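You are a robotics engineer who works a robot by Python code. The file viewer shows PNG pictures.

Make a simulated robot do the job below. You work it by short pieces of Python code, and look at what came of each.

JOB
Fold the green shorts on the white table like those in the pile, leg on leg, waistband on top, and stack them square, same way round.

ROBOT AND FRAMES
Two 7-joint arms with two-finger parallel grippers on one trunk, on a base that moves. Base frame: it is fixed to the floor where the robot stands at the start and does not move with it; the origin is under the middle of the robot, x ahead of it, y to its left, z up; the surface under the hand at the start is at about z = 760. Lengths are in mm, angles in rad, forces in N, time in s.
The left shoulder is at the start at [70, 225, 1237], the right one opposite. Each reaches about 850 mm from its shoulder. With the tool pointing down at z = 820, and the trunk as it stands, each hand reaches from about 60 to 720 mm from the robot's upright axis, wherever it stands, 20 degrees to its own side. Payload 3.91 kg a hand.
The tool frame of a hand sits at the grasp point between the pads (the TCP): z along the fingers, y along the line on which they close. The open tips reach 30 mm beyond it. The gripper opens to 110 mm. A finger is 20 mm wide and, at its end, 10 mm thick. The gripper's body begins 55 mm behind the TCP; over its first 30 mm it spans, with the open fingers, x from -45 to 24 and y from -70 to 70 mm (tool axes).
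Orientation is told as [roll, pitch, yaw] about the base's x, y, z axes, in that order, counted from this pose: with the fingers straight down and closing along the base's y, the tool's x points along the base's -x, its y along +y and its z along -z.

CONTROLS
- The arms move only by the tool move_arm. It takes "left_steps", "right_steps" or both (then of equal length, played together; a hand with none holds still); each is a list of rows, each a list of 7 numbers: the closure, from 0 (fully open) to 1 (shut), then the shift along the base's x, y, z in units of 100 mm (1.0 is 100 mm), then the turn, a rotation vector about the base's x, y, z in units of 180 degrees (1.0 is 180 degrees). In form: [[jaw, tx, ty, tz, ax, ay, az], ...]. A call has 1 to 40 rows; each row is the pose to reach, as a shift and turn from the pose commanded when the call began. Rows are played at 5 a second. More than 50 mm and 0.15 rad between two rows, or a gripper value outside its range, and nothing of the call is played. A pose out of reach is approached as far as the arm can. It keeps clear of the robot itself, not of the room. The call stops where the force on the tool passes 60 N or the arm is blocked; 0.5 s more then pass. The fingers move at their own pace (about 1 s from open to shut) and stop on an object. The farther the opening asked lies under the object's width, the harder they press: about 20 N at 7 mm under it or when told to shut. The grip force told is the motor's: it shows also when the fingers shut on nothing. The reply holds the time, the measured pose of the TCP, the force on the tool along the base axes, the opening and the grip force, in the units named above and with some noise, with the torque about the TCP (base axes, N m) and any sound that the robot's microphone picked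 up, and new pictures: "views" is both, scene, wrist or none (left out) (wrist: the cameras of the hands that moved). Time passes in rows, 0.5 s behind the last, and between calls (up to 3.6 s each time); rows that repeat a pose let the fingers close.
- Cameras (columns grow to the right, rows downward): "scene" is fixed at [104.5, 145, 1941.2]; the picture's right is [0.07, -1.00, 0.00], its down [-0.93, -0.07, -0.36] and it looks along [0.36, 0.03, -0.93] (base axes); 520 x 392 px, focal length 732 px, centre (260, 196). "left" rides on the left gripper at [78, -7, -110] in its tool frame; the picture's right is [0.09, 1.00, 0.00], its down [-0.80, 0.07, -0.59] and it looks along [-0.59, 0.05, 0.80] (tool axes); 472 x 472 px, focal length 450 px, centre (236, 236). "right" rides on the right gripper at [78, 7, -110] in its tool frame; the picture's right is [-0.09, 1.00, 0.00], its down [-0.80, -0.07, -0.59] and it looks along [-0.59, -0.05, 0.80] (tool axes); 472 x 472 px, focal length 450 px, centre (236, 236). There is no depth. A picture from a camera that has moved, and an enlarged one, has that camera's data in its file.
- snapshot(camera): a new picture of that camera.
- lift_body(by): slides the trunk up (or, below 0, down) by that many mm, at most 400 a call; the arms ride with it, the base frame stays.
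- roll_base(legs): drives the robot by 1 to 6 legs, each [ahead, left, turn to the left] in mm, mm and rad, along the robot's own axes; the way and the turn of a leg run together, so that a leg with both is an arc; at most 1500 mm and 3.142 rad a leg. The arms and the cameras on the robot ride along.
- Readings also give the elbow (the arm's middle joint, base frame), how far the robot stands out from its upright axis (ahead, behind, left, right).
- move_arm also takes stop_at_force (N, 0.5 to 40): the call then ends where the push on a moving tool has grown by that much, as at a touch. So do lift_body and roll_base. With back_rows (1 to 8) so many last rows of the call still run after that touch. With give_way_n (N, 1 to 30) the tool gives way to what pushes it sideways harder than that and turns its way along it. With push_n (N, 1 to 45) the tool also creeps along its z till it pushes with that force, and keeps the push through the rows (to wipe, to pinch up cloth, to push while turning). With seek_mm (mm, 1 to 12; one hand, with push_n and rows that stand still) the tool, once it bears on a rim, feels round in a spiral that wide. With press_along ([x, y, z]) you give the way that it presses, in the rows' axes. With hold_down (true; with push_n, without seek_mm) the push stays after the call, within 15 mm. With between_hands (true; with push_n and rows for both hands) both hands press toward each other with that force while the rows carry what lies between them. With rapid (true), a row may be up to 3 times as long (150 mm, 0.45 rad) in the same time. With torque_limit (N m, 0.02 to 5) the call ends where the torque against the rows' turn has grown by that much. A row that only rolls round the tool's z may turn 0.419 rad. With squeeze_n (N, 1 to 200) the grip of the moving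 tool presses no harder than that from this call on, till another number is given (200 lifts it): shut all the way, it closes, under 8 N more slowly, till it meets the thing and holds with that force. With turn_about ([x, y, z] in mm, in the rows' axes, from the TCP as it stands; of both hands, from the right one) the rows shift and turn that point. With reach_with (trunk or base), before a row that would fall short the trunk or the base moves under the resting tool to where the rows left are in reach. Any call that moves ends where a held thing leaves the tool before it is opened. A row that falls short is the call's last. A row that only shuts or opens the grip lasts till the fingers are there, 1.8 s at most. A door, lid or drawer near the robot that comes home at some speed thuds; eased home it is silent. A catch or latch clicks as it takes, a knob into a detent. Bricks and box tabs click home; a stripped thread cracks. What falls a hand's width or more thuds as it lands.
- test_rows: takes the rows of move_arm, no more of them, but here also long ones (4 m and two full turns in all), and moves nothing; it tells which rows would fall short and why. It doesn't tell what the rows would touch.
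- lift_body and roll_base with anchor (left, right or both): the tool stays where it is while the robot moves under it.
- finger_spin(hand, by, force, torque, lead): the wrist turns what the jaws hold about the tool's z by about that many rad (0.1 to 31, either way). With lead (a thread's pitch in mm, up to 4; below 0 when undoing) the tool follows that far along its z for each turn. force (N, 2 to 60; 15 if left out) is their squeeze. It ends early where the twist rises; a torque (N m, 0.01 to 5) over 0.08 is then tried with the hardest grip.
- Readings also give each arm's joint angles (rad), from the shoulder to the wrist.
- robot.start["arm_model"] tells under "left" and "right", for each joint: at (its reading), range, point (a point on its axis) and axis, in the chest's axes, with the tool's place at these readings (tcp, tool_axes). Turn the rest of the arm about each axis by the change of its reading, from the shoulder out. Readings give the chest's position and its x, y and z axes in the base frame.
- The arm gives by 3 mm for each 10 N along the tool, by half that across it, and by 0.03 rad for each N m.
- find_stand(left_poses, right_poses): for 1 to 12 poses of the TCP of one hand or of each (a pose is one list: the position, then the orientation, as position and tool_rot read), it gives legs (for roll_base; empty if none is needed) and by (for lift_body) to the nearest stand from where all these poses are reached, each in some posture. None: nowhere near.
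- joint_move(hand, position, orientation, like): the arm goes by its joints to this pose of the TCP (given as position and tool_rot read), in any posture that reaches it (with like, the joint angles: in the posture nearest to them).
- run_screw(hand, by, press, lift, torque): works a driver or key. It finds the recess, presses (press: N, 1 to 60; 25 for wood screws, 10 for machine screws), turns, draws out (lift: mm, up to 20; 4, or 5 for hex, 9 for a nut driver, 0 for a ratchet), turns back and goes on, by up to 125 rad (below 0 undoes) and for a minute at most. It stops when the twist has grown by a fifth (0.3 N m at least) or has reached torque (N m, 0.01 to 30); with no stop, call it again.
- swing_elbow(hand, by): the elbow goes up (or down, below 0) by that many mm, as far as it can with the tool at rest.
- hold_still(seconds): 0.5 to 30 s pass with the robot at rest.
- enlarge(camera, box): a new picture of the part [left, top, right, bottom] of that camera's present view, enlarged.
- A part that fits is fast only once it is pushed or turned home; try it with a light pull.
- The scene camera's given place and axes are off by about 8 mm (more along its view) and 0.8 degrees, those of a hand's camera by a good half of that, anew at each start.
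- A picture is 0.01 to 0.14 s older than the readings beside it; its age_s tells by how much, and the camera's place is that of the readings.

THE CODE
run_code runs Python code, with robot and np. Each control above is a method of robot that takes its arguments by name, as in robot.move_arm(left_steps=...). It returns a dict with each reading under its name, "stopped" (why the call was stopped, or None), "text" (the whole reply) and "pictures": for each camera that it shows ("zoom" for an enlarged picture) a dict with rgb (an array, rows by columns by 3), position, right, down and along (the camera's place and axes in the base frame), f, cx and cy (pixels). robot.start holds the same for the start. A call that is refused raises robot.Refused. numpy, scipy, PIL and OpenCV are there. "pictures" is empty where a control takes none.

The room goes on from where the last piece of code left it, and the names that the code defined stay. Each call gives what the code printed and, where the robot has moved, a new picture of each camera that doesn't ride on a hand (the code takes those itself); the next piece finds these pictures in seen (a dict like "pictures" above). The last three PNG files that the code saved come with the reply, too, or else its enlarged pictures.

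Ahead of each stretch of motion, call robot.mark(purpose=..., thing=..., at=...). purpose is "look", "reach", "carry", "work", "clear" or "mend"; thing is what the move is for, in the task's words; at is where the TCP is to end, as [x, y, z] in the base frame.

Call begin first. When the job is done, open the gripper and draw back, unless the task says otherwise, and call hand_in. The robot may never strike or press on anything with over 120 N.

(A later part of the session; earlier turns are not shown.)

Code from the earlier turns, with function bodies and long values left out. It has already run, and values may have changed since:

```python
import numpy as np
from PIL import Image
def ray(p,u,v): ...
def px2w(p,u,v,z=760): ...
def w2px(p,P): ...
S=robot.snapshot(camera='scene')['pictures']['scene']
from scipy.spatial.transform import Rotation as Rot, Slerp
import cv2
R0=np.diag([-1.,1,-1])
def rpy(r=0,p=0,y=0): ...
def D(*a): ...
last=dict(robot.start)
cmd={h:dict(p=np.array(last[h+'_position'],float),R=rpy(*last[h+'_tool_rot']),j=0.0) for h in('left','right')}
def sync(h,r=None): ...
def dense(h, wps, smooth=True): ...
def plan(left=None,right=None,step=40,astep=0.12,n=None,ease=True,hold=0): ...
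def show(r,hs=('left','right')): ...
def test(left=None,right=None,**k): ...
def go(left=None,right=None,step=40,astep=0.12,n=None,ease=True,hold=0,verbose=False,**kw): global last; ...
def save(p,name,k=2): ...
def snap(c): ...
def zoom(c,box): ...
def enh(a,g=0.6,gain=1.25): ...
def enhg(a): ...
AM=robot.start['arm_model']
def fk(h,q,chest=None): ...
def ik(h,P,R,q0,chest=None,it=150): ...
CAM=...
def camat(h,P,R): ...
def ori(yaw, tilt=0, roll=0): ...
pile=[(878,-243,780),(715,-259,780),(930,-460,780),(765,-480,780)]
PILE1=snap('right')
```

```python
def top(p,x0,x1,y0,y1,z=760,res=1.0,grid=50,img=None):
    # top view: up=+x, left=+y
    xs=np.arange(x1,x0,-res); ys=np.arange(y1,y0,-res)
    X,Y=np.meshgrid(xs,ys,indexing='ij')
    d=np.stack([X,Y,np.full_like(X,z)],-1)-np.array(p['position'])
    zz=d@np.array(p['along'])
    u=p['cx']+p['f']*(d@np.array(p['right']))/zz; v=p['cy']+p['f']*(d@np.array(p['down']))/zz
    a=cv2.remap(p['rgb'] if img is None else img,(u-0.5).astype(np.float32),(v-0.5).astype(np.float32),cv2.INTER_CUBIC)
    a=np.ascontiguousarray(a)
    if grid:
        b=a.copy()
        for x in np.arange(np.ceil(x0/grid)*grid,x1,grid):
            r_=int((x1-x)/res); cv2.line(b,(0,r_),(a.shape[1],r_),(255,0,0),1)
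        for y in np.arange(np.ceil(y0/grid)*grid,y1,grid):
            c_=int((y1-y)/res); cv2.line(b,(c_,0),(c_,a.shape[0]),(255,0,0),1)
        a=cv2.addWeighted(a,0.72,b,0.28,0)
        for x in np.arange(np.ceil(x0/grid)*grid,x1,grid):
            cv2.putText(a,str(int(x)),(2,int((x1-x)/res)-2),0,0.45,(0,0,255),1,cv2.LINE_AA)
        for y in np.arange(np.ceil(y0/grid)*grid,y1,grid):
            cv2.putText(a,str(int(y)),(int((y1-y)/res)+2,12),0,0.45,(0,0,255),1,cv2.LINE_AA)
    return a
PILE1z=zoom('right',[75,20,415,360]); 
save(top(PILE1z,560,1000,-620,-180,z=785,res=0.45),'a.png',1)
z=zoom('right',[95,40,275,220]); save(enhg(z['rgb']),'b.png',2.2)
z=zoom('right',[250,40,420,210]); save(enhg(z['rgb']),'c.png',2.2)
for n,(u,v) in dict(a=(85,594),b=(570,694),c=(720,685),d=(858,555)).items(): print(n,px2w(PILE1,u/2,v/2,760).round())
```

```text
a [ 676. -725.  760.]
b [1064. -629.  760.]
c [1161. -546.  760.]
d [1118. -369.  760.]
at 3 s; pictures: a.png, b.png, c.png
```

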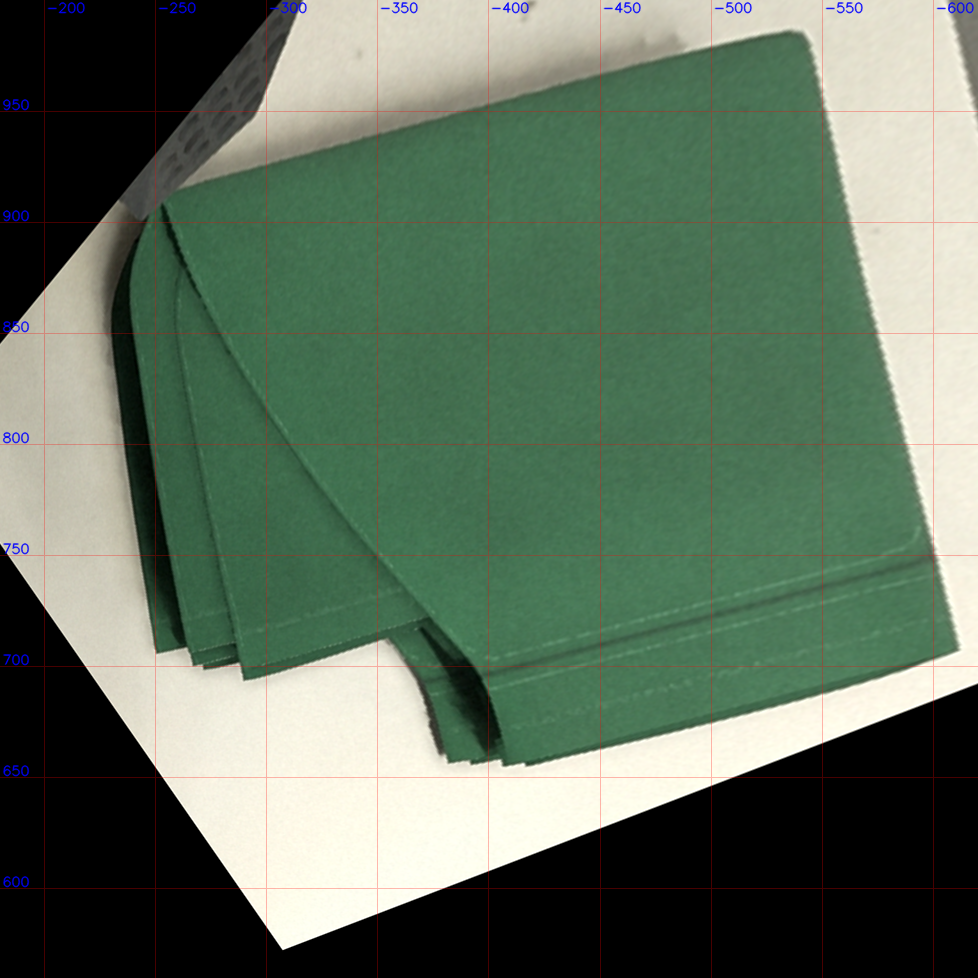

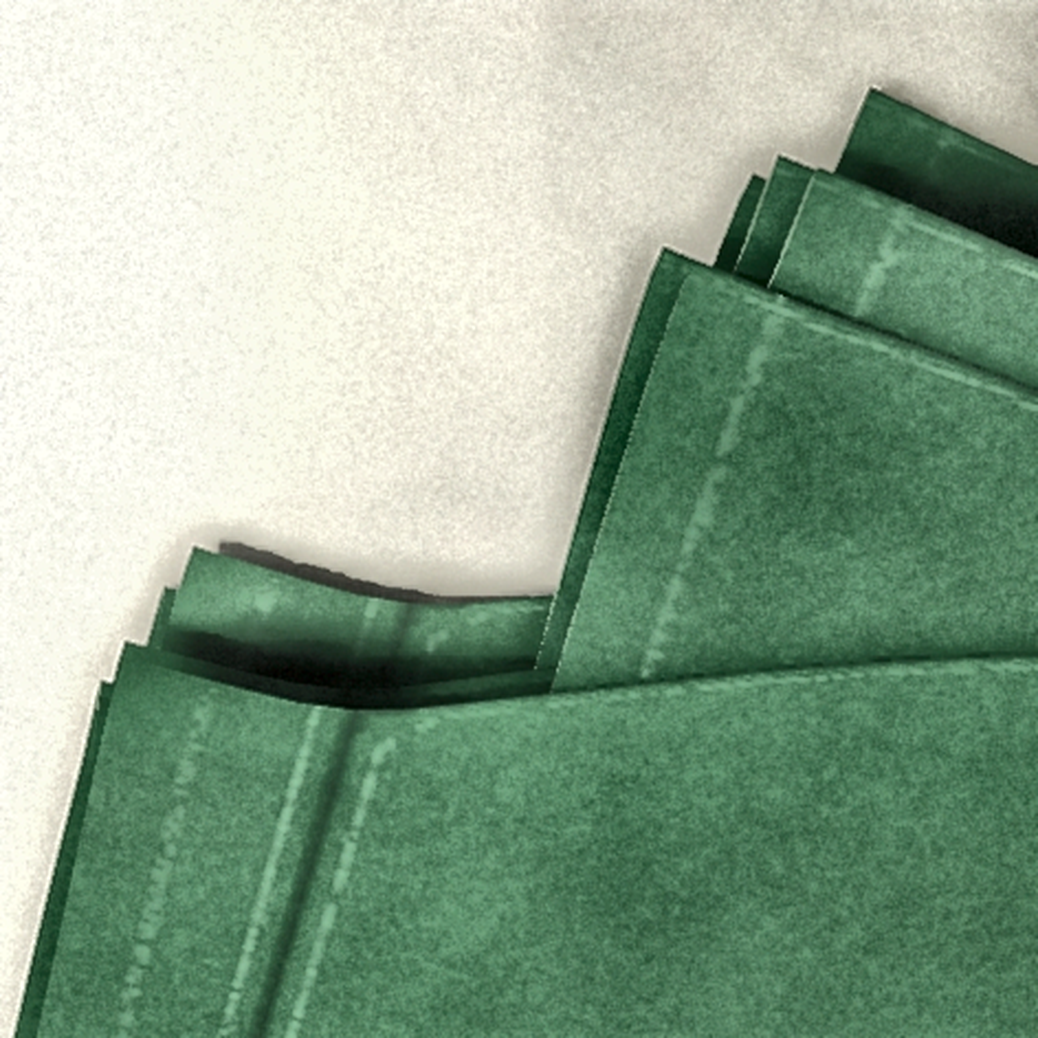

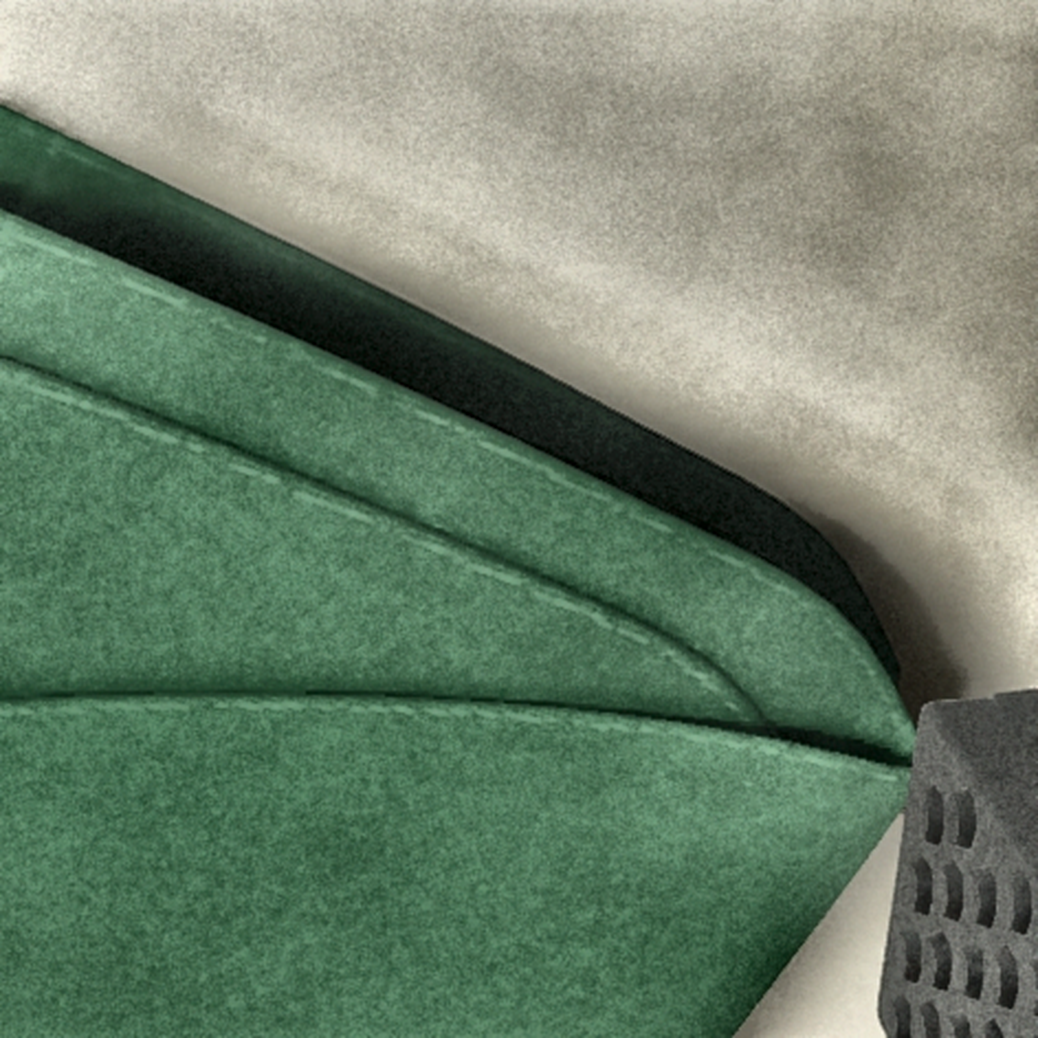

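```python
def tri(obs):
    A=np.zeros((3,3));b=np.zeros(3)
    for p,u,v in obs:
        o,d=ray(p,u,v); d=d/np.linalg.norm(d); M=np.eye(3)-np.outer(d,d); A+=M;b+=M@o
    X=np.linalg.solve(A,b)
    res=[np.linalg.norm(np.cross(X-ray(p,u,v)[0],ray(p,u,v)[1]/np.linalg.norm(ray(p,u,v)[1]))) for p,u,v in obs]
    return X.round(1),np.round(res,1)
def zavg(c,box,n=6):
    zs=[zoom(c,box) for i in range(n)]
    z=dict(zs[0]); z['f32']=np.mean([q['rgb'].astype(float) for q in zs],0); z['rgb']=z['f32'].round().astype(np.uint8); return z
def stretch(z,lo=None,hi=None):
    f=z['f32'] if 'f32' in z else z['rgb'].astype(float)
    m=(f[...,1]>f[...,0]*1.25)&(f[...,1]>f[...,2]*1.05)
    g=np.log(f.sum(2)+10)
    w=cv2.GaussianBlur(m.astype(float),(0,0),25)+1e-6
    mean=cv2.GaussianBlur(g*m,(0,0),25)/w
    o=np.clip(128+(cv2.GaussianBlur(g,(0,0),0.8)-0.7*mean-0.3*np.median(g[m]))*260,0,255)
    out=np.stack([o*0.85,o,o*0.9],-1); out[~m]=f[~m]
    return out.astype(np.uint8)
S0=snap('scene')
z=zavg('scene',[175,125,262,190]); save(stretch(z),'a.png',2)
z=zavg('scene',[155,120,335,275]); save(stretch(z),'b.png',2.2)
print(tri([(S,510.5,134.5),(PILE1,246.5,56)]))
zz=robot.enlarge(camera='scene',box=[410,25,520,145])['pictures']['zoom']
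print(tri([(zz,984/2,722/2),(PILE1,246.5,56)]),tri([(zz,958/2,82/2),(PILE1,399,164)]))
```

```text
(array([ 713.2, -259.1,  761. ]), array([0.8, 0.8]))
(array([ 715.3, -262.5,  753. ]), array([1.6, 1.6])) (array([ 842.6, -225.6,  868.7]), array([1.5, 1.5]))
at 3 s; pictures: a.png, b.png
```

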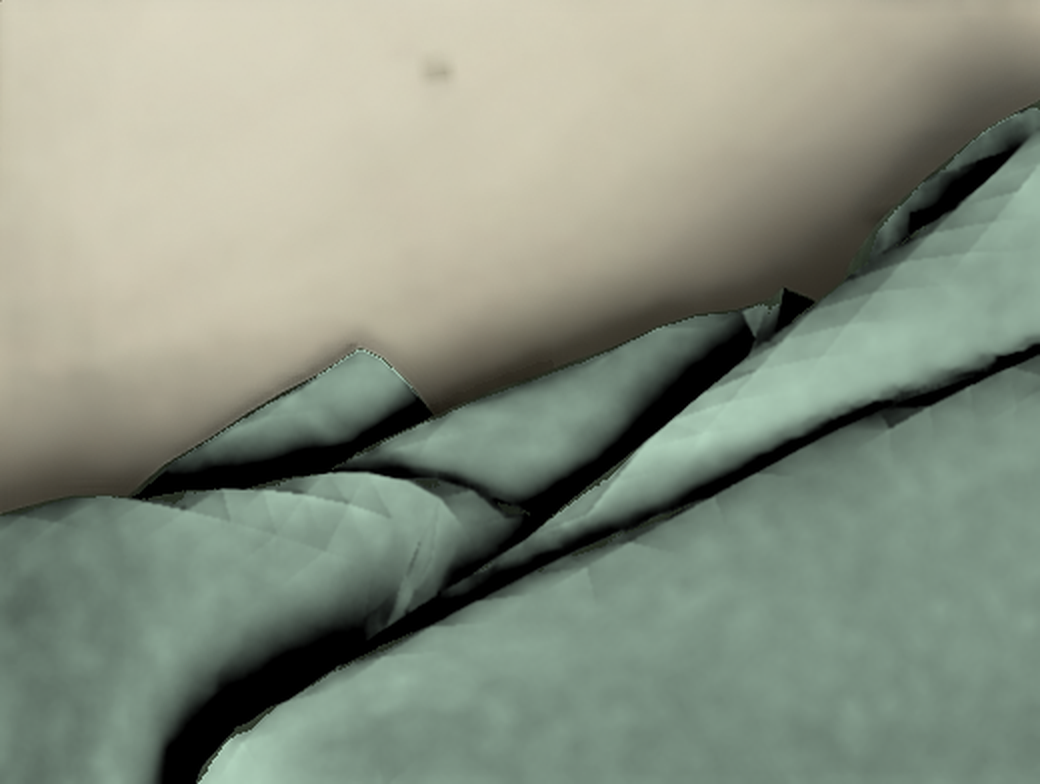

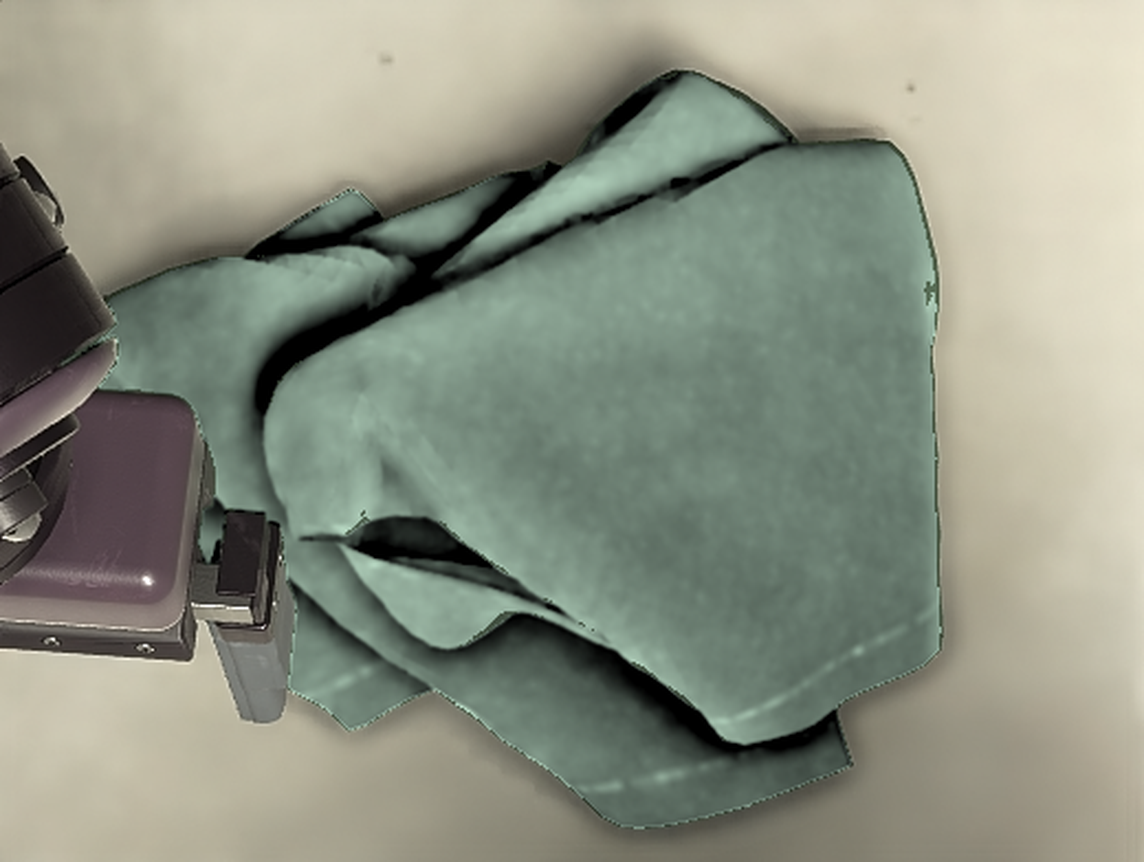

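```python
z=zoom('scene',[175,125,262,190])
for n,(u,v) in dict(D=(360,348),D1=(135,495),D2=(432,412),E=(785,290),F=(1030,105)).items(): print(n,px2w(z,u/2,v/2,765).round())
for P,yaw,t in(([660,290,950],-140,0),([650,290,930],-140,-10),([640,310,930],-120,0)):
    c=camat('left',P,ori(yaw,t)); print([w2px(c,q).round() for q in([647,282,765],[660,215,770],[550,220,790])])
    test(left=[(P,ori(yaw,t),0.5)])
```

```text
D [634. 281. 765.]
D1 [608. 311. 765.]
D2 [624. 269. 765.]
E [648. 219. 765.]
F [681. 185. 765.]
[array([231.,  81.]), array([313., 139.]), array([199., 242.])]
left hand would fall short: row 17, 18, 19, 20, 21, 22, 23 (row 17: joint 1, 2 at its end (1 is at the shoulder); short by 12.0 mm and 0.087 rad; another posture of the arm reaches the last pose; with reach_with the robot looks for a place from which the rows are in reach)
[array([238., 127.]), array([323., 186.]), array([203., 297.])]
left hand would fall short: row 17, 18, 19, 20, 21, 22, 23 (row 17: joint 1, 2 at its end (1 is at the shoulder); short by 8.0 mm and 0.052 rad; another posture of the arm reaches the last pose; with reach_with the robot looks for a place from which the rows are in reach)
[array([266., 104.]), array([321., 185.]), array([175., 251.])]
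left hand would fall short: row 16, 17, 18, 19, 20 (row 16: joint 1, 2 at its end (1 is at the shoulder); short by 17.0 mm and 0.122 rad; another posture of the arm reaches the last pose; with reach_with the robot looks for a place from which the rows are in reach)
at 3 s; pictures: scene, 042_zoom.png
```

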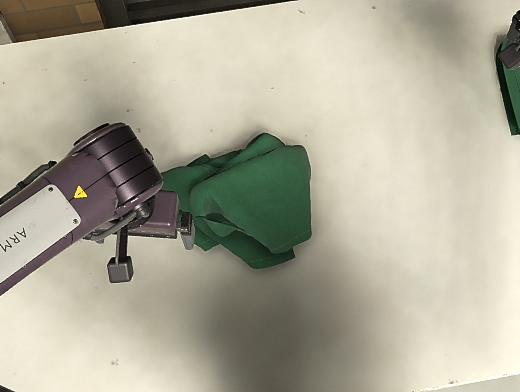

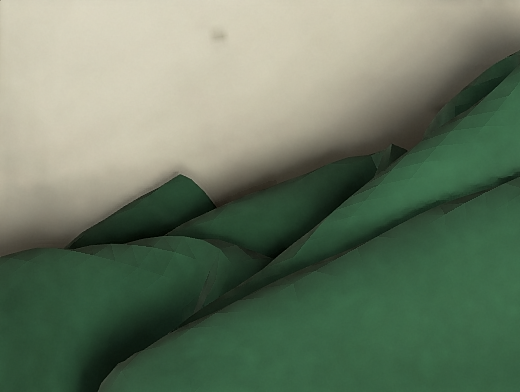

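```python
qL=np.array(last['left_joint angles'])
for P,R in(([650,290,935],ori(-140,-5)),([630,285,790],ori(-140,0)),([630,285,790],ori(-140,-10))):
    q,e,a,el=ik('left',P,R,[1.6,0.5,-2.1,1.0,-1.2,0.3,-0.3]); print(q,e,a,el)
P=[650,290,935];R=ori(-140,-5)
q,e,a,el=ik('left',P,R,[1.6,0.5,-2.1,1.0,-1.2,0.3,-0.3])
for s in np.linspace(0,1,9):
    p,A,pts,_=fk('left',qL+(q-qL)*s); print(p.round(),A[:,2],pts[3].round())
print(R.as_euler('xyz'))
```

```text
[ 1.65  0.41 -2.    0.78 -1.29  0.25 -0.46] 0.016158102599737365 0.00011430626047469356 [ 353.7   327.54 1251.5 ]
[ 1.33  0.23 -2.06  0.4  -1.11  0.39 -0.55] 0.11387365307438051 0.00035616519745097986 [ 357.23  275.16 1157.99]
[ 1.31  0.43 -1.8   0.76 -1.09 -0.08 -0.5 ] 0.01193822029137735 3.376786399575161e-05 [ 342.4   330.78 1161.1 ]
[ 390.  327. 1034.] [ 0.  0. -1.] [ 153.  468. 1394.]
[ 408.  401. 1028.] [ 0.1  -0.13 -0.99] [ 105.  502. 1347.]
[413. 439. 987.] [ 0.16 -0.27 -0.95] [  85.  521. 1283.]
[425. 432. 927.] [ 0.16 -0.41 -0.9 ] [  98.  523. 1218.]
[449. 386. 872.] [ 0.1  -0.51 -0.86] [ 140.  509. 1168.]
[481. 328. 836.] [ 0.01 -0.53 -0.85] [ 201.  479. 1144.]
[521. 284. 828.] [-0.07 -0.44 -0.9 ] [ 266.  437. 1152.]
[577. 272. 854.] [-0.06 -0.24 -0.97] [ 321.  386. 1191.]
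[650. 290. 935.] [ 0.07  0.06 -1.  ] [ 354.  328. 1251.]
[ 0.    0.09 -2.44]
at 3 s; pictures: none, as the robot has not moved
```

```python
def jm(h,P,R,like=None):
    global last
    kw={} if like is None else dict(like=[float(x) for x in like])
    r=robot.joint_move(hand=h,position=[float(x) for x in P],orientation=[float(x) for x in R.as_euler('xyz')],**kw)
    last=r; cmd[h]['p']=np.array(P,float); cmd[h]['R']=R
    if r['stopped'] or np.linalg.norm(np.array(r[h+'_position'])-cmd[h]['p'])>6: sync(h,r); print(r['text'])
    show(r,[h]); return r
P=[650,295,985];R=ori(-140,-5)
q,e,a,el=ik('left',P,R,[1.6,0.5,-2.1,1.0,-1.2,0.3,-0.3]); print(q,e)
robot.mark(purpose='reach',thing='green shorts',at=P)
r=jm('left',P,R,q)
L1=snap('left'); save(L1,'a.png')
```

```text
[ 1.77  0.42 -2.08  0.83 -1.34  0.34 -0.45] 0.019670145234331006
t 8.1 stopped None
  left [652.0, 296.0, 984.3] [  -0.2    5.  -139.9] F [2.9, -0.6, -0.1] w 110.0 g 0.1 q [1.778, 0.431, -2.063, 0.85, -1.346, 0.325, -0.445] elb [346.0, 334.0, 1286.0]
at 8 s; pictures: scene, a.png
```

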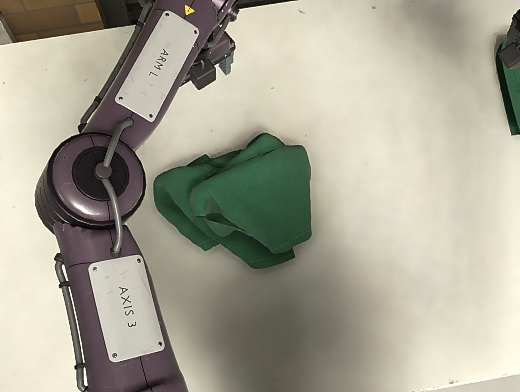

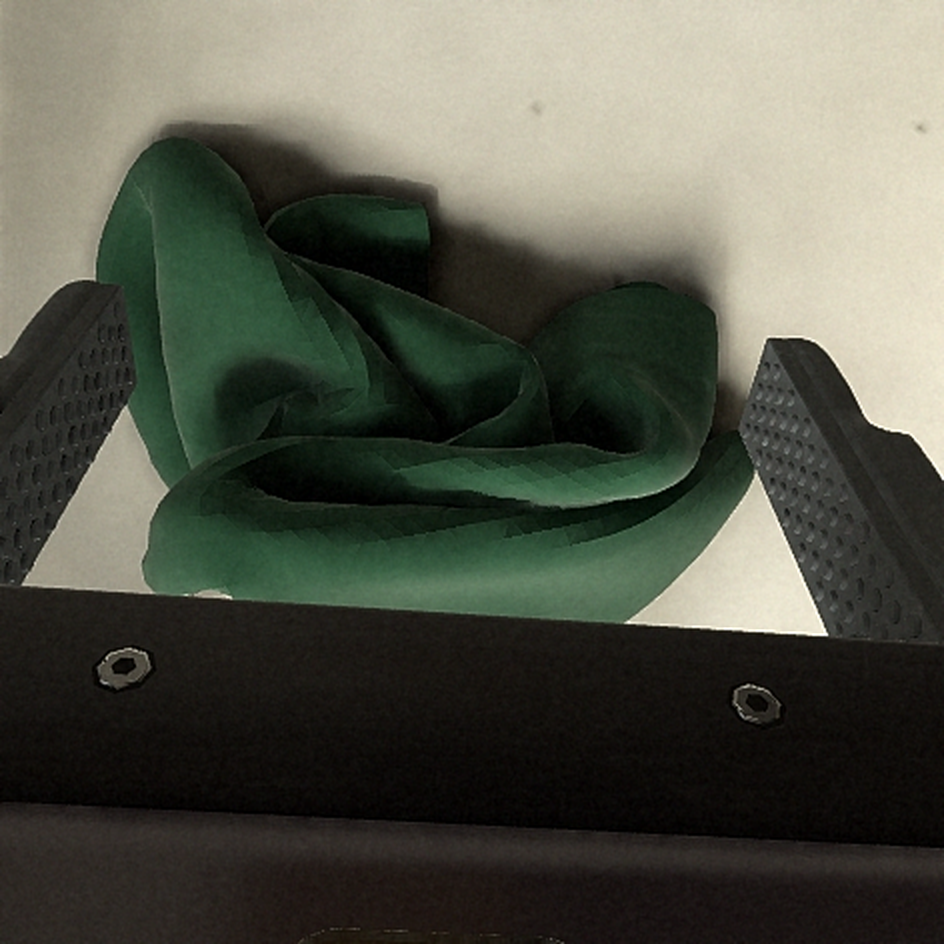

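```python
z=zavg('left',[120,80,240,200],4); 
f=z['f32']; save((np.clip((f/255)**0.55*1.35,0,1)*255).astype(np.uint8),'a.png',2)
z=zavg('left',[40,40,390,330],4); f=z['f32']; save((np.clip((f/255)**0.6*1.3,0,1)*255).astype(np.uint8),'b.png',2.2)
S1=snap('scene')
print('D',tri([(S1,205.2,154.5),(L1,213,103)]))
print('E',tri([(S1,240.7,149.5),(L1,266,175)]))
L0=robot.start
```

```text
D (array([628.7, 286.8, 767. ]), array([7., 7.]))
E (array([626.8, 225.3, 795.4]), array([10., 10.]))
at 8 s; pictures: a.png, b.png
```

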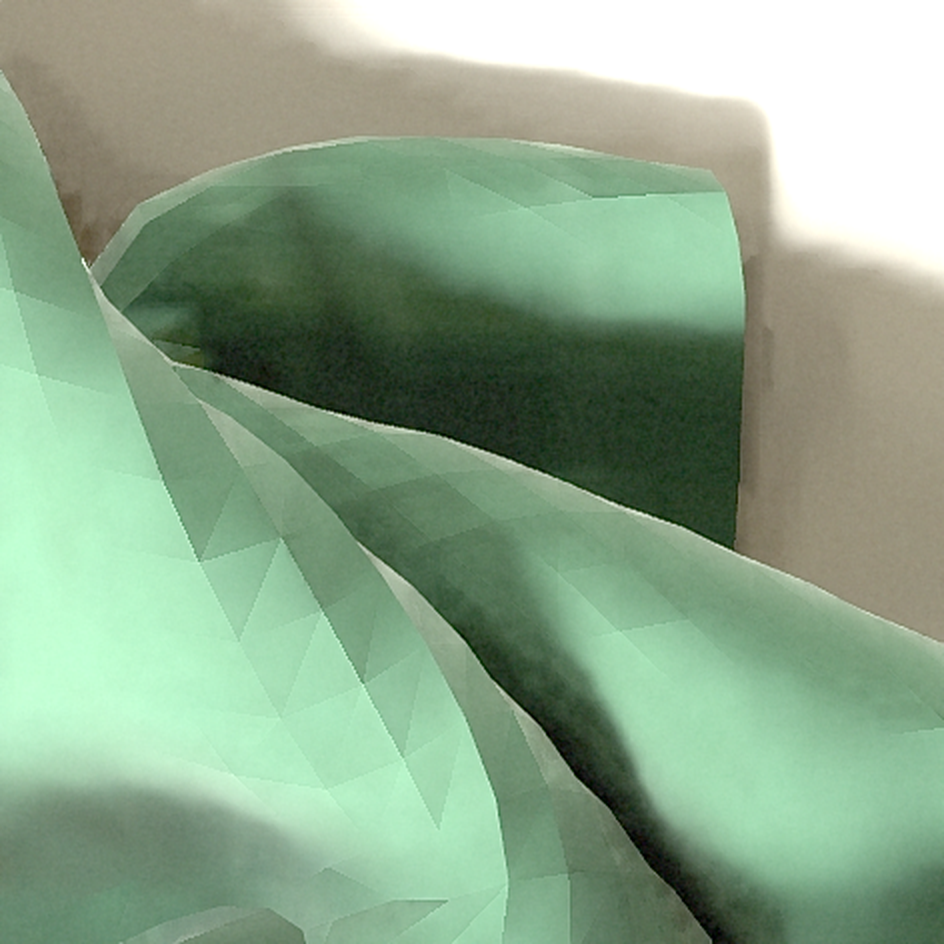

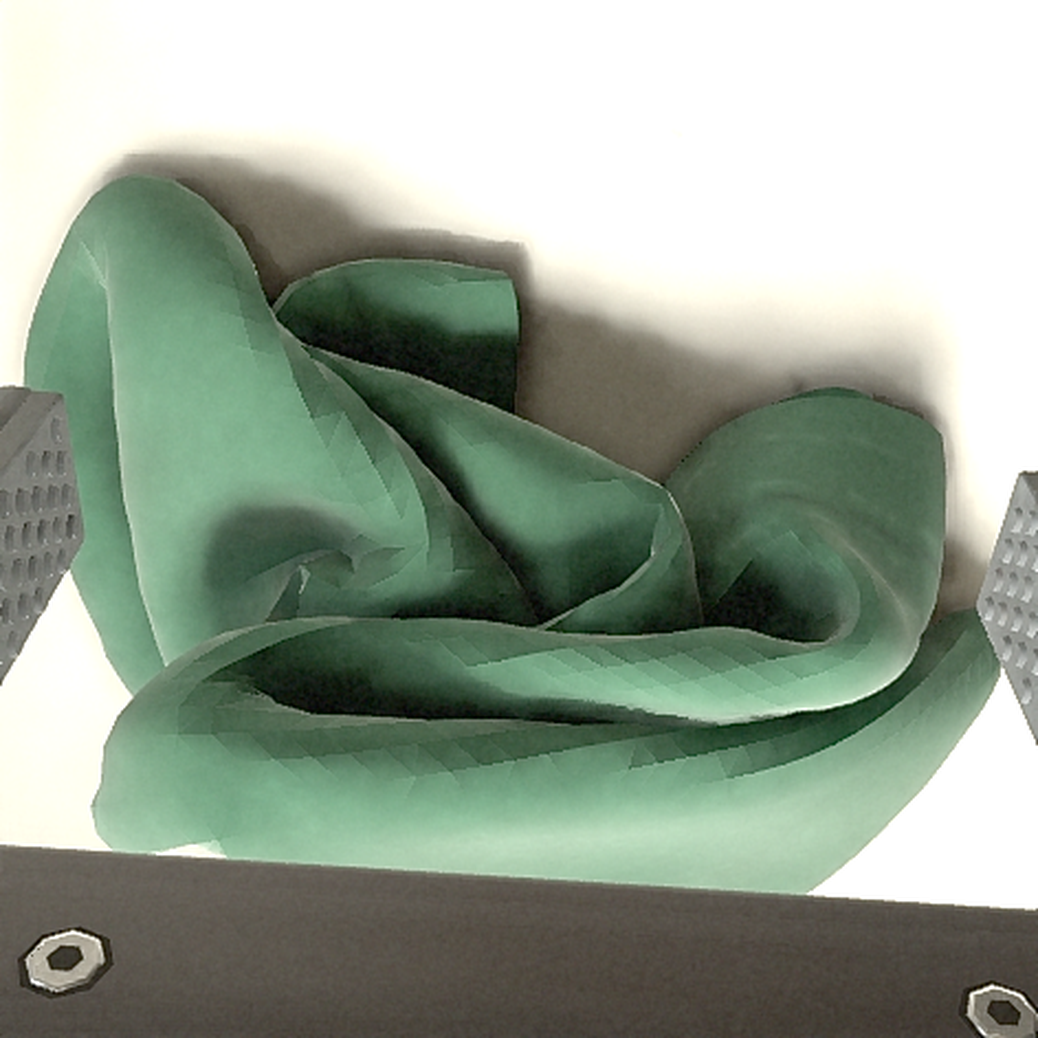

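```python
z=zavg('left',[250,125,390,265],6); f=z['f32']; save((np.clip((f/255)**0.6*1.5,0,1)*255).astype(np.uint8),'a.png',2.2); save(stretch(z),'b.png',2.2)
z=zavg('scene',[230,120,317,185],6); f=z['f32']; save((np.clip((f/255)**0.6*1.4,0,1)*255).astype(np.uint8),'c.png',2)
```

```text
at 8 s; pictures: a.png, b.png, c.png
```

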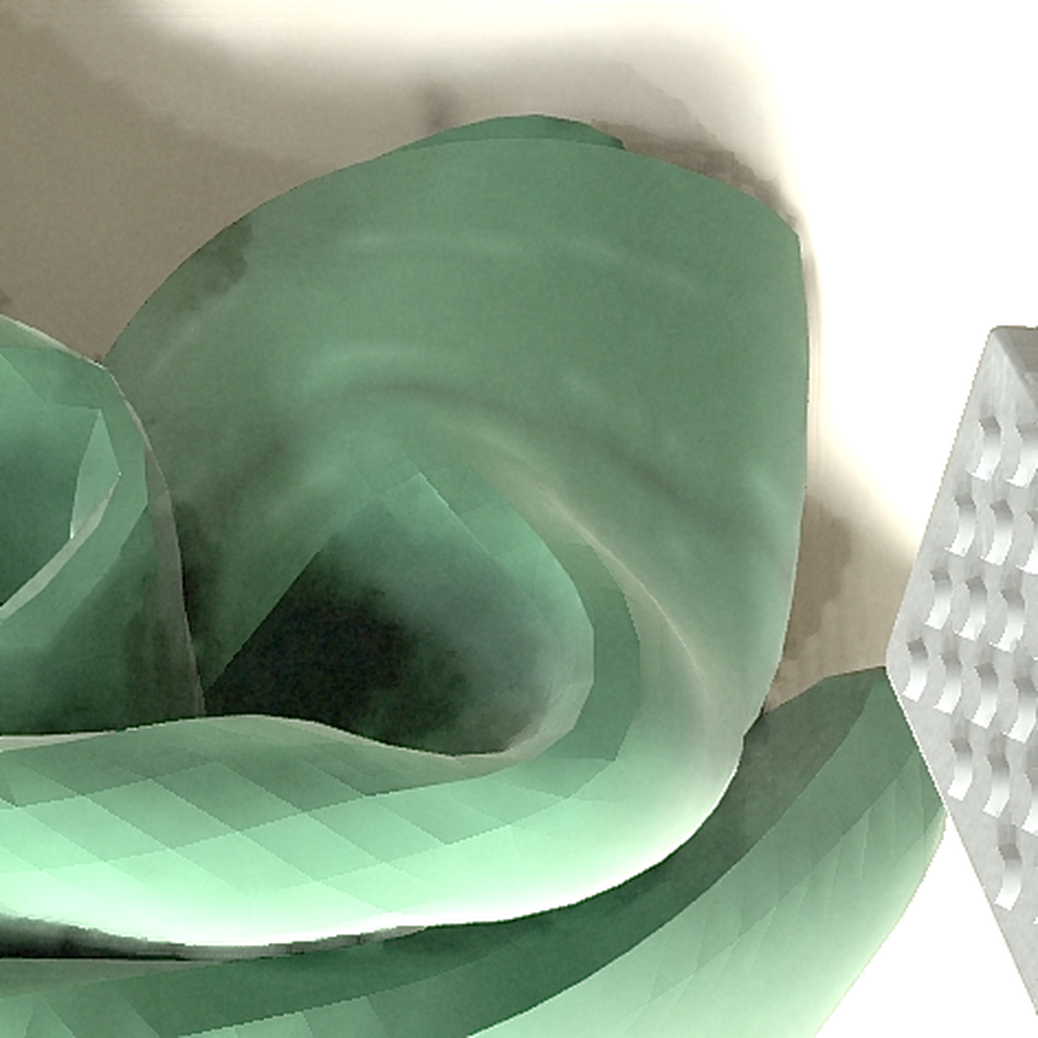

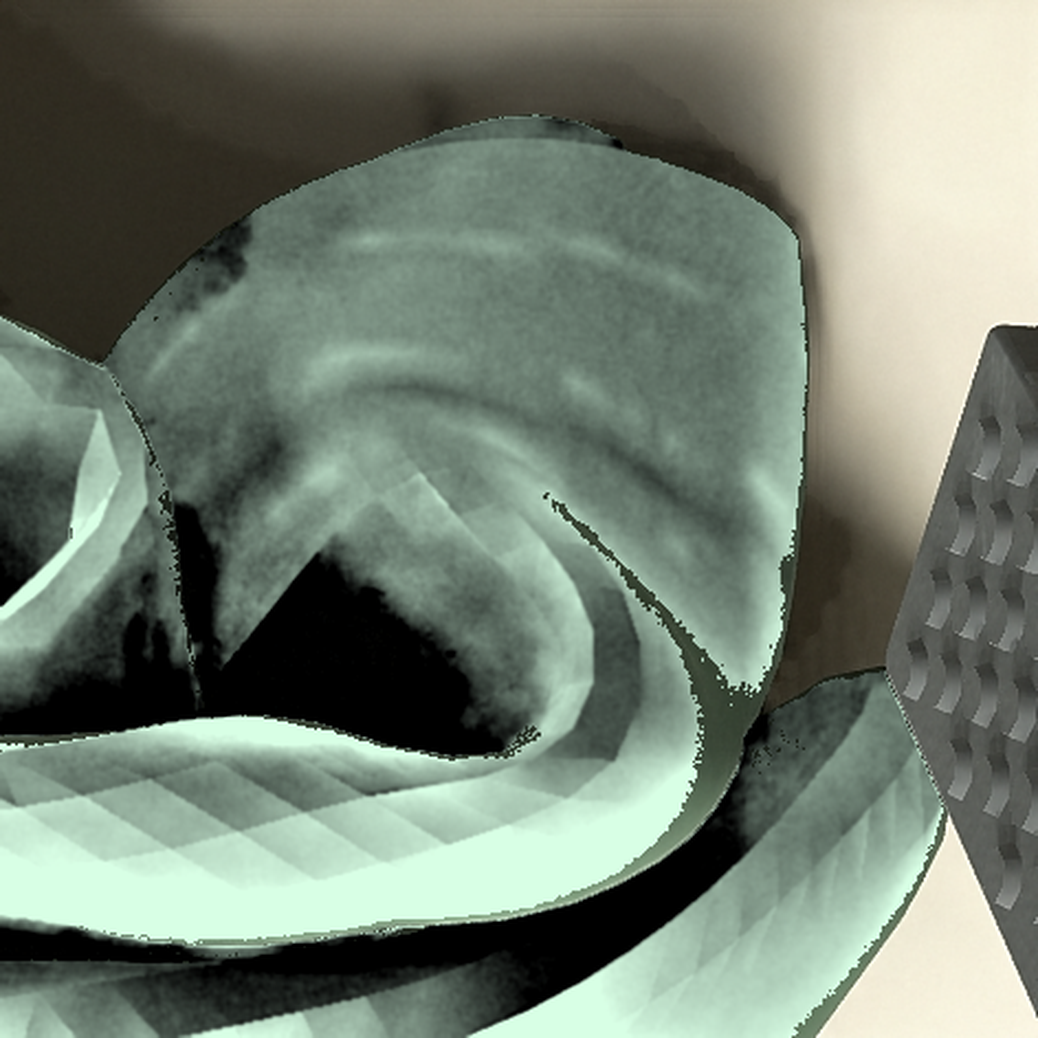

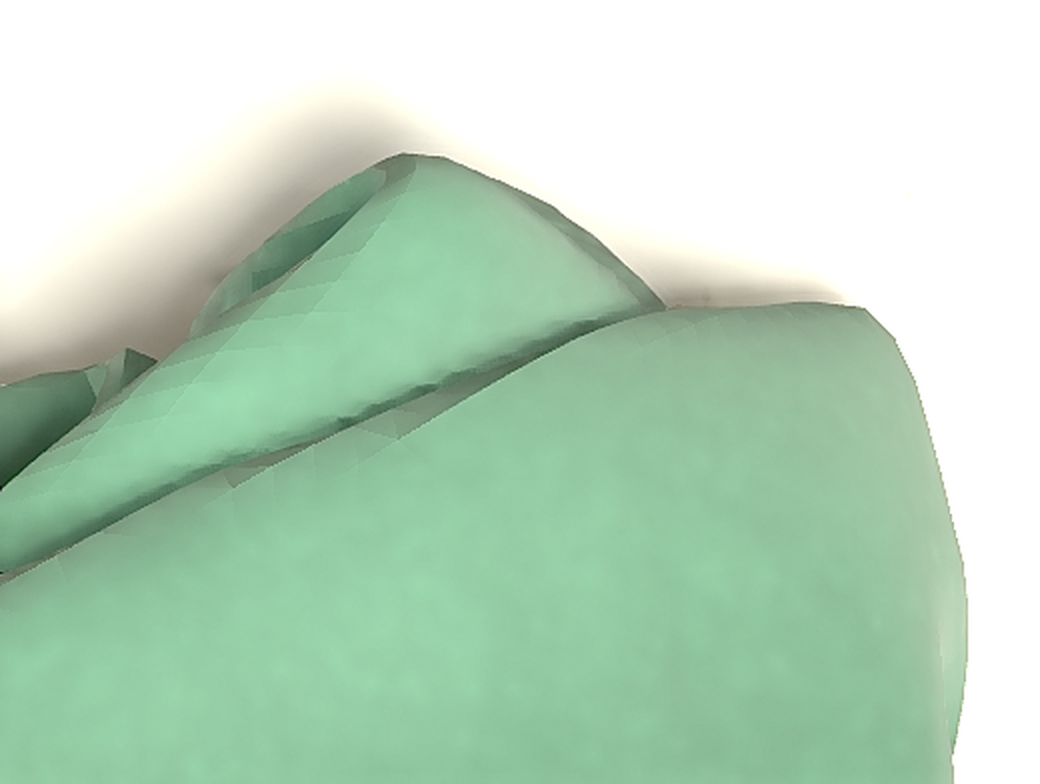

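```python
Ls=dict(rgb=np.array(Image.open('left.png').resize((472,472),Image.LANCZOS)),position=[314.9,322.6,1141.4],right=[-0.0862,0.9963,0.0012],down=[0.7991,0.0684,0.5973],along=[0.5949,0.0524,-0.802],f=450.5,cx=236,cy=236)
print('scene');
for u,v in [(545,176),(423,261),(611,271),(277,261),(258,220),(268,125),(170,159),(93,138),(603,22),(748,15),(229,725),(194,576),(905,764),(732,329),(168,484)]: print((u,v),px2w(S,u/2,v/2).round(1))
print('Ls')
for u,v in [(801,248),(604,366),(602,492),(568,586),(343,582),(758,47),(778,115)]: print((u,v),px2w(Ls,u/2,v/2).round(1))
print('L1')
for u,v in [(536,107),(921,127),(617,277)]: print((u,v),px2w(L1,u/2,v/2).round(1))
print('PILE1')
for u,v in [(695,556),(641,664),(932,379)]: print((u,v),px2w(PILE1,u/2,v/2).round(1))
save(np.hstack([top(S1,400,800,0,500,res=0.8),top(L1,400,800,0,500,res=0.8)]),'a.png',1)
save(top(Ls,400,800,0,500,res=0.8),'b.png',1)
```

```text
scene
(545, 176) [777.3 171.2 760. ]
(423, 261) [682.6 274.7 760. ]
(611, 271) [685.  105.8 760. ]
(277, 261) [673.  405.4 760. ]
(258, 220) [712.9 428.1 760. ]
(268, 125) [812.4 432.5 760. ]
(170, 159) [769.8 517.9 760. ]
(93, 138) [786.7 592.8 760. ]
(603, 22) [949.5 126.9 760. ]
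(748, 15) [967.7 -11.9 760. ]
(229, 725) [262.5 388.8 760. ]
(194, 576) [380.8 435.2 760. ]
(905, 764) [ 271.4 -147.1  760. ]
(732, 329) [636.1  -3.4 760. ]
(168, 484) [458.1 469.4 760. ]
Ls
(801, 248) [461.3 482.9 760. ]
(604, 366) [528.4 405.8 760. ]
(602, 492) [605.2 418.2 760. ]
(568, 586) [675.6 410.4 760. ]
(343, 582) [683.5 279.8 760. ]
(758, 47) [382. 441. 760.]
(778, 115) [406.4 456.2 760. ]
L1
(536, 107) [677.4 288.9 760. ]
(921, 127) [770.9 186.7 760. ]
(617, 277) [657.7 220.8 760. ]
PILE1
(695, 556) [1021.5 -436.   760. ]
(641, 664) [1083.6 -560.6  760. ]
(932, 379) [1021.5 -239.2  760. ]
at 8 s; pictures: a.png, b.png
```

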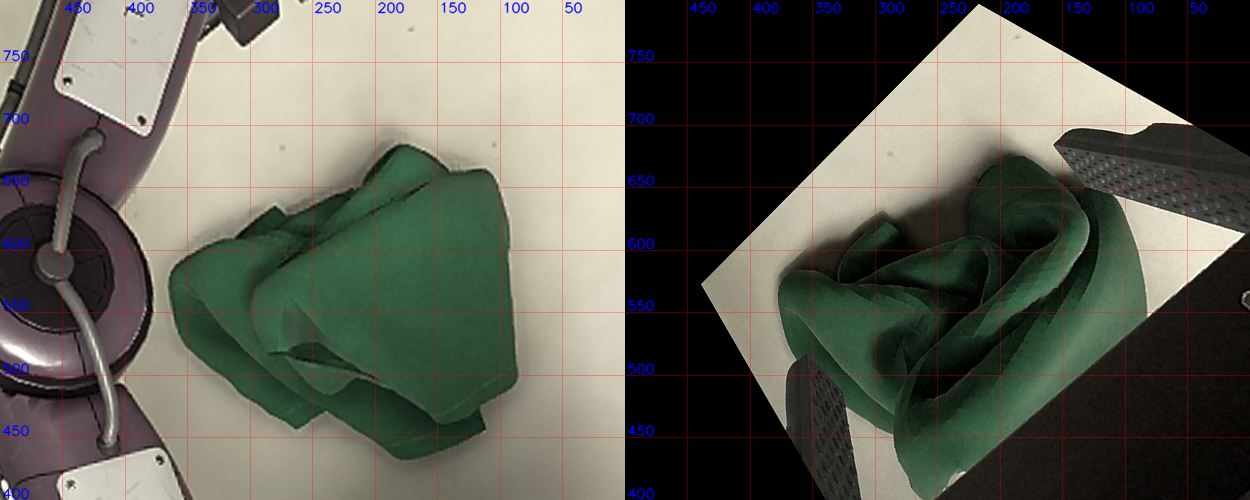

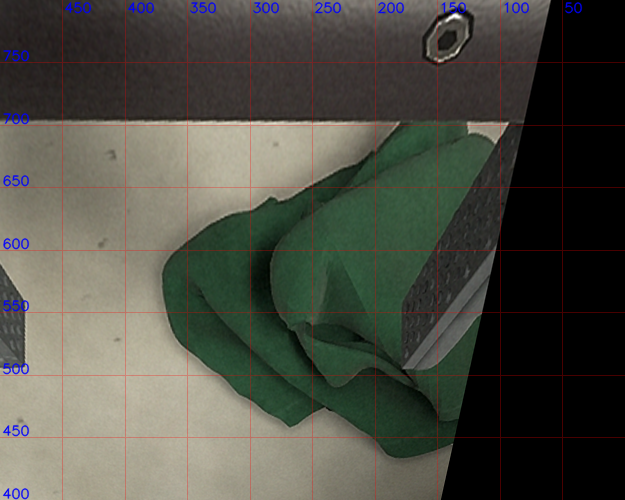

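```python
SOFF=np.array([-1.5,10,0])
def sc(p):
    q=dict(p); q['position']=np.array(p['position'])+SOFF; return q
R=ori(-170,-20); zt=(R.as_matrix()@R0)[:,2]; print(zt)
G=np.array([655,186,796.]); PG=G-zt*85
test(left=[(PG,R,0.1),(G,R,0.1)])
robot.mark(purpose='reach',thing='waistband of the green shorts',at=G.tolist())
r=go(left=[(PG,R,0.1)])
L2=snap('left'); save(enh(L2['rgb']),'a.png')
save(top(L2,560,740,90,290,z=775,res=0.25,grid=25,img=enh(L2['rgb'])),'b.png',1)
```

```text
[ 0.34  0.06 -0.94]
every row is in reach
t 10.5 stopped None
  left [626.8, 180.9, 875.8] [  -0.1   20.  -169.8] F [2.7, -0.3, -0.7] w 100.0 g 0.1 q [1.646, 0.466, -2.079, 1.333, -0.955, -0.138, -0.501] elb [346.0, 344.0, 1249.0]
at 11 s; pictures: scene, a.png, b.png
```

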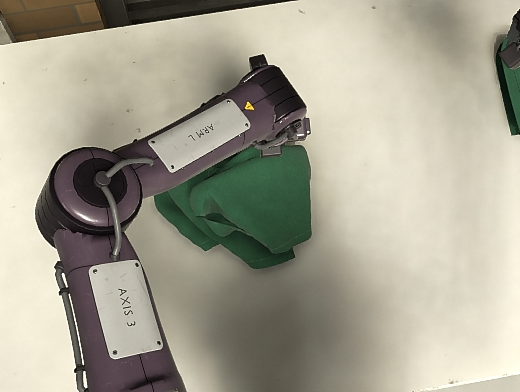

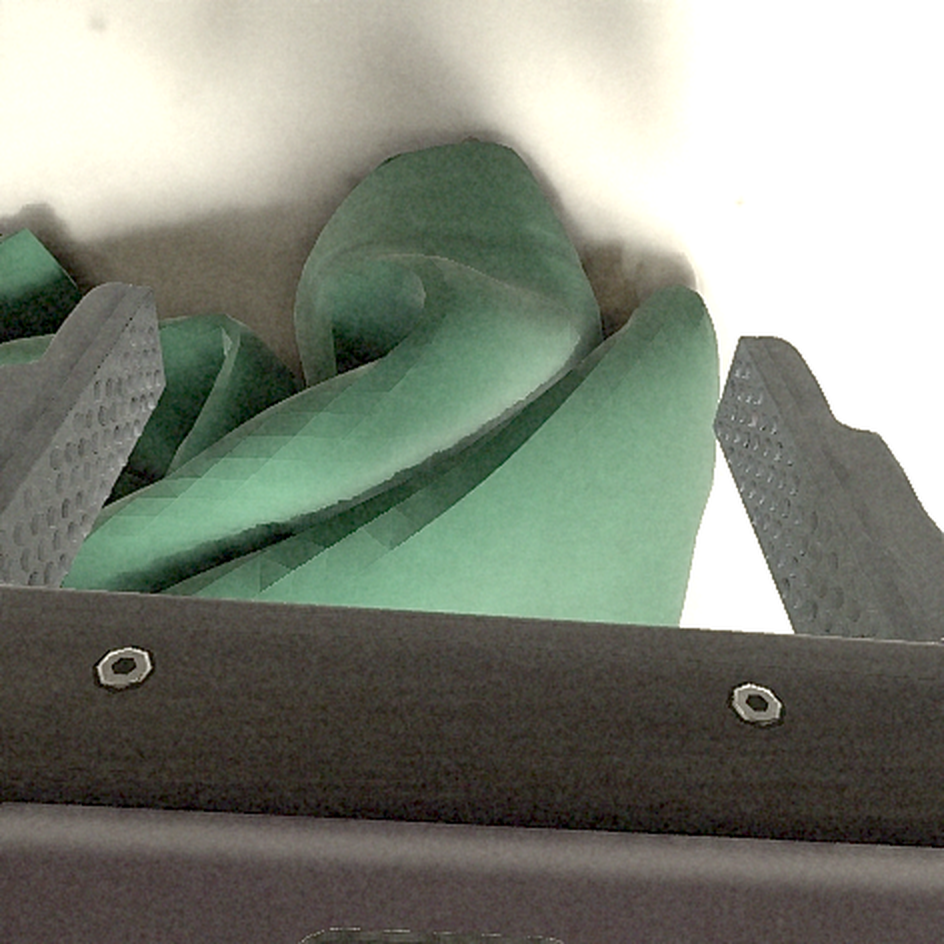

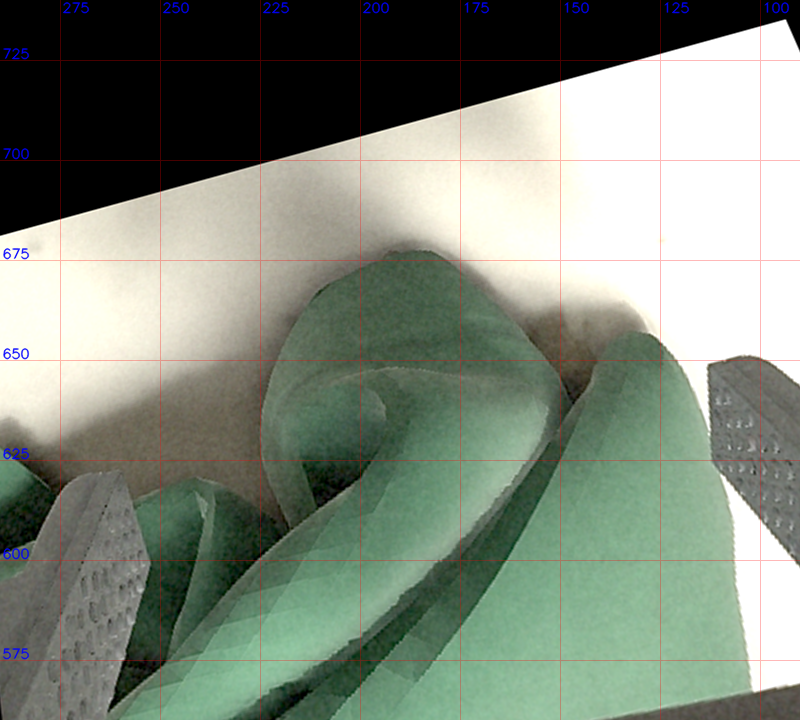

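```python
G=np.array([653,189,797.])
r=go(left=[(G,R,0.2)],step=25)
r=go(left=[(G,R,1.0)],n=1,hold=1)
L3=snap('left'); save(enh(L3['rgb']),'a.png')
```

```text
t 12.2 stopped None
  left [652.3, 189.2, 797.1] [  -0.1   20.  -170.2] F [3.3, -1.7, 0.7] w 88.0 g 0.1 q [1.464, 0.347, -2.119, 1.035, -0.801, -0.094, -0.616] elb [355.0, 311.0, 1196.0]
t 15.0 stopped None
  left [653.2, 189.5, 797.6] [   0.    19.8 -170.2] F [2.3, -2.3, 2.6] w 6.8 g 17.2 q [1.463, 0.344, -2.115, 1.025, -0.805, -0.086, -0.623] elb [355.0, 310.0, 1196.0]
at 15 s; pictures: scene, a.png
```

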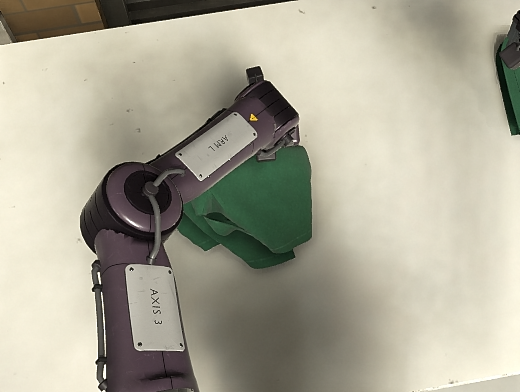

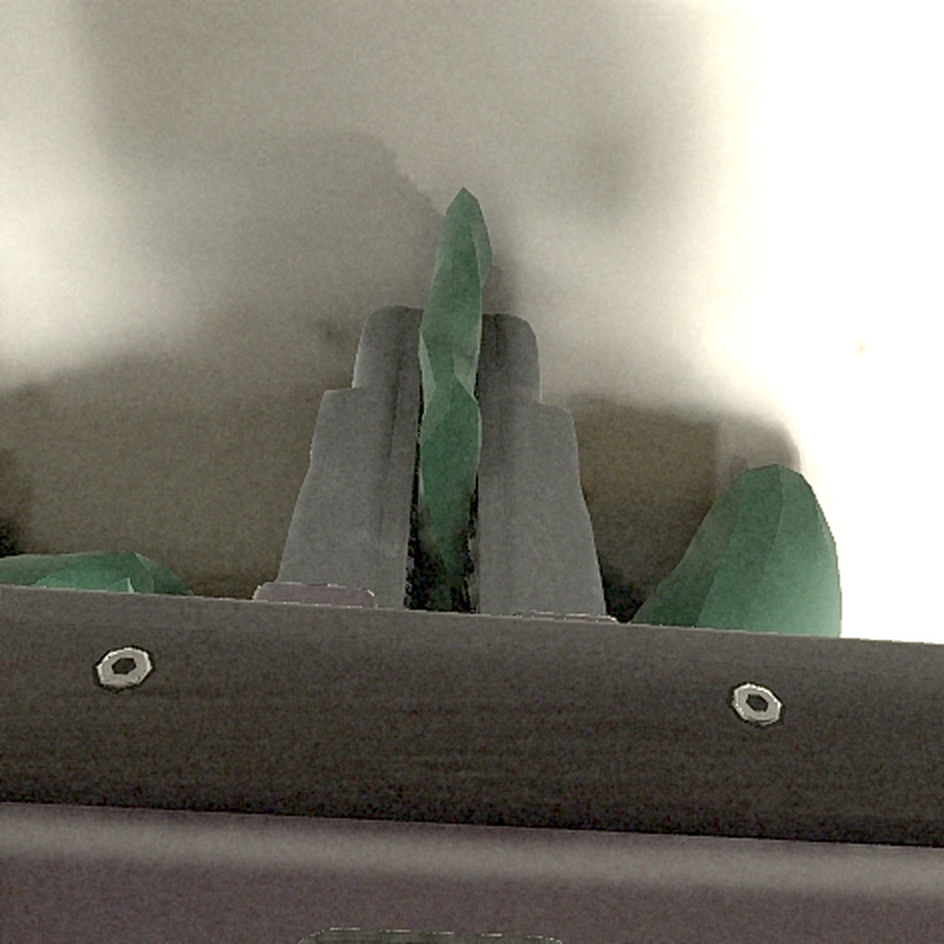

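```python
def hz(head,pitch,roll=0):
    # fingers point along heading 'head' (deg), pitch deg above horizontal (-90 = straight down); camera on top / far side; roll about the fingers
    return Rot.from_euler('z',D(head))*Rot.from_euler('y',-D(90+pitch))*Rot.from_euler('z',D(180+roll))
print((hz(10,-70)*R.inv()).magnitude())
Lw=[([625,190,950],hz(5,-60),1),([560,190,1180],hz(-15,-35),1),([510,190,1390],hz(-35,-10),1)]
Rw=[([620,-190,1110],ori(-70,-10),0),([530,-160,1180],hz(85,-40),0),([440,-110,1240],hz(75,10),0)]
test(left=Lw,right=Rw)
print(len(plan(Lw,Rw)['left'][0]))
```

```text
6.539240269058237e-17
every row is in reach
21
at 15 s; pictures: scene
```

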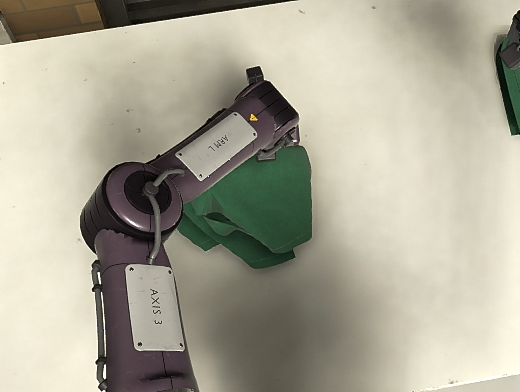

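```python
robot.mark(purpose='work',thing='green shorts (lift to untangle)',at=[510,190,1390])
r=go(left=Lw,right=Rw,step=35)
R1=snap('right'); L4=snap('left'); S2=snap('scene')
save(enh(R1['rgb']),'a.png'); save(enh(L4['rgb']),'b.png');save(enh(S2['rgb']),'c.png')
```

```text
t 20.3 stopped None
  left [510.5, 189.9, 1389.5] [  0.2  79.9 145.2] F [4.3, 0.4, -5.2] w 6.5 g 16.8 q [2.492, 1.384, -1.775, 2.147, -0.698, 0.089, -1.086] elb [119.0, 516.0, 1293.0]
  right [438.6, -111.2, 1240.6] [-178.8   80.2   76.3] F [0.6, 1.0, -0.1] w 110.0 g 0.0 q [1.447, 1.494, -1.588, 2.248, 0.248, 0.569, -1.574] elb [112.0, -523.0, 1230.0]
at 21 s; pictures: scene, a.png, b.png, c.png
```

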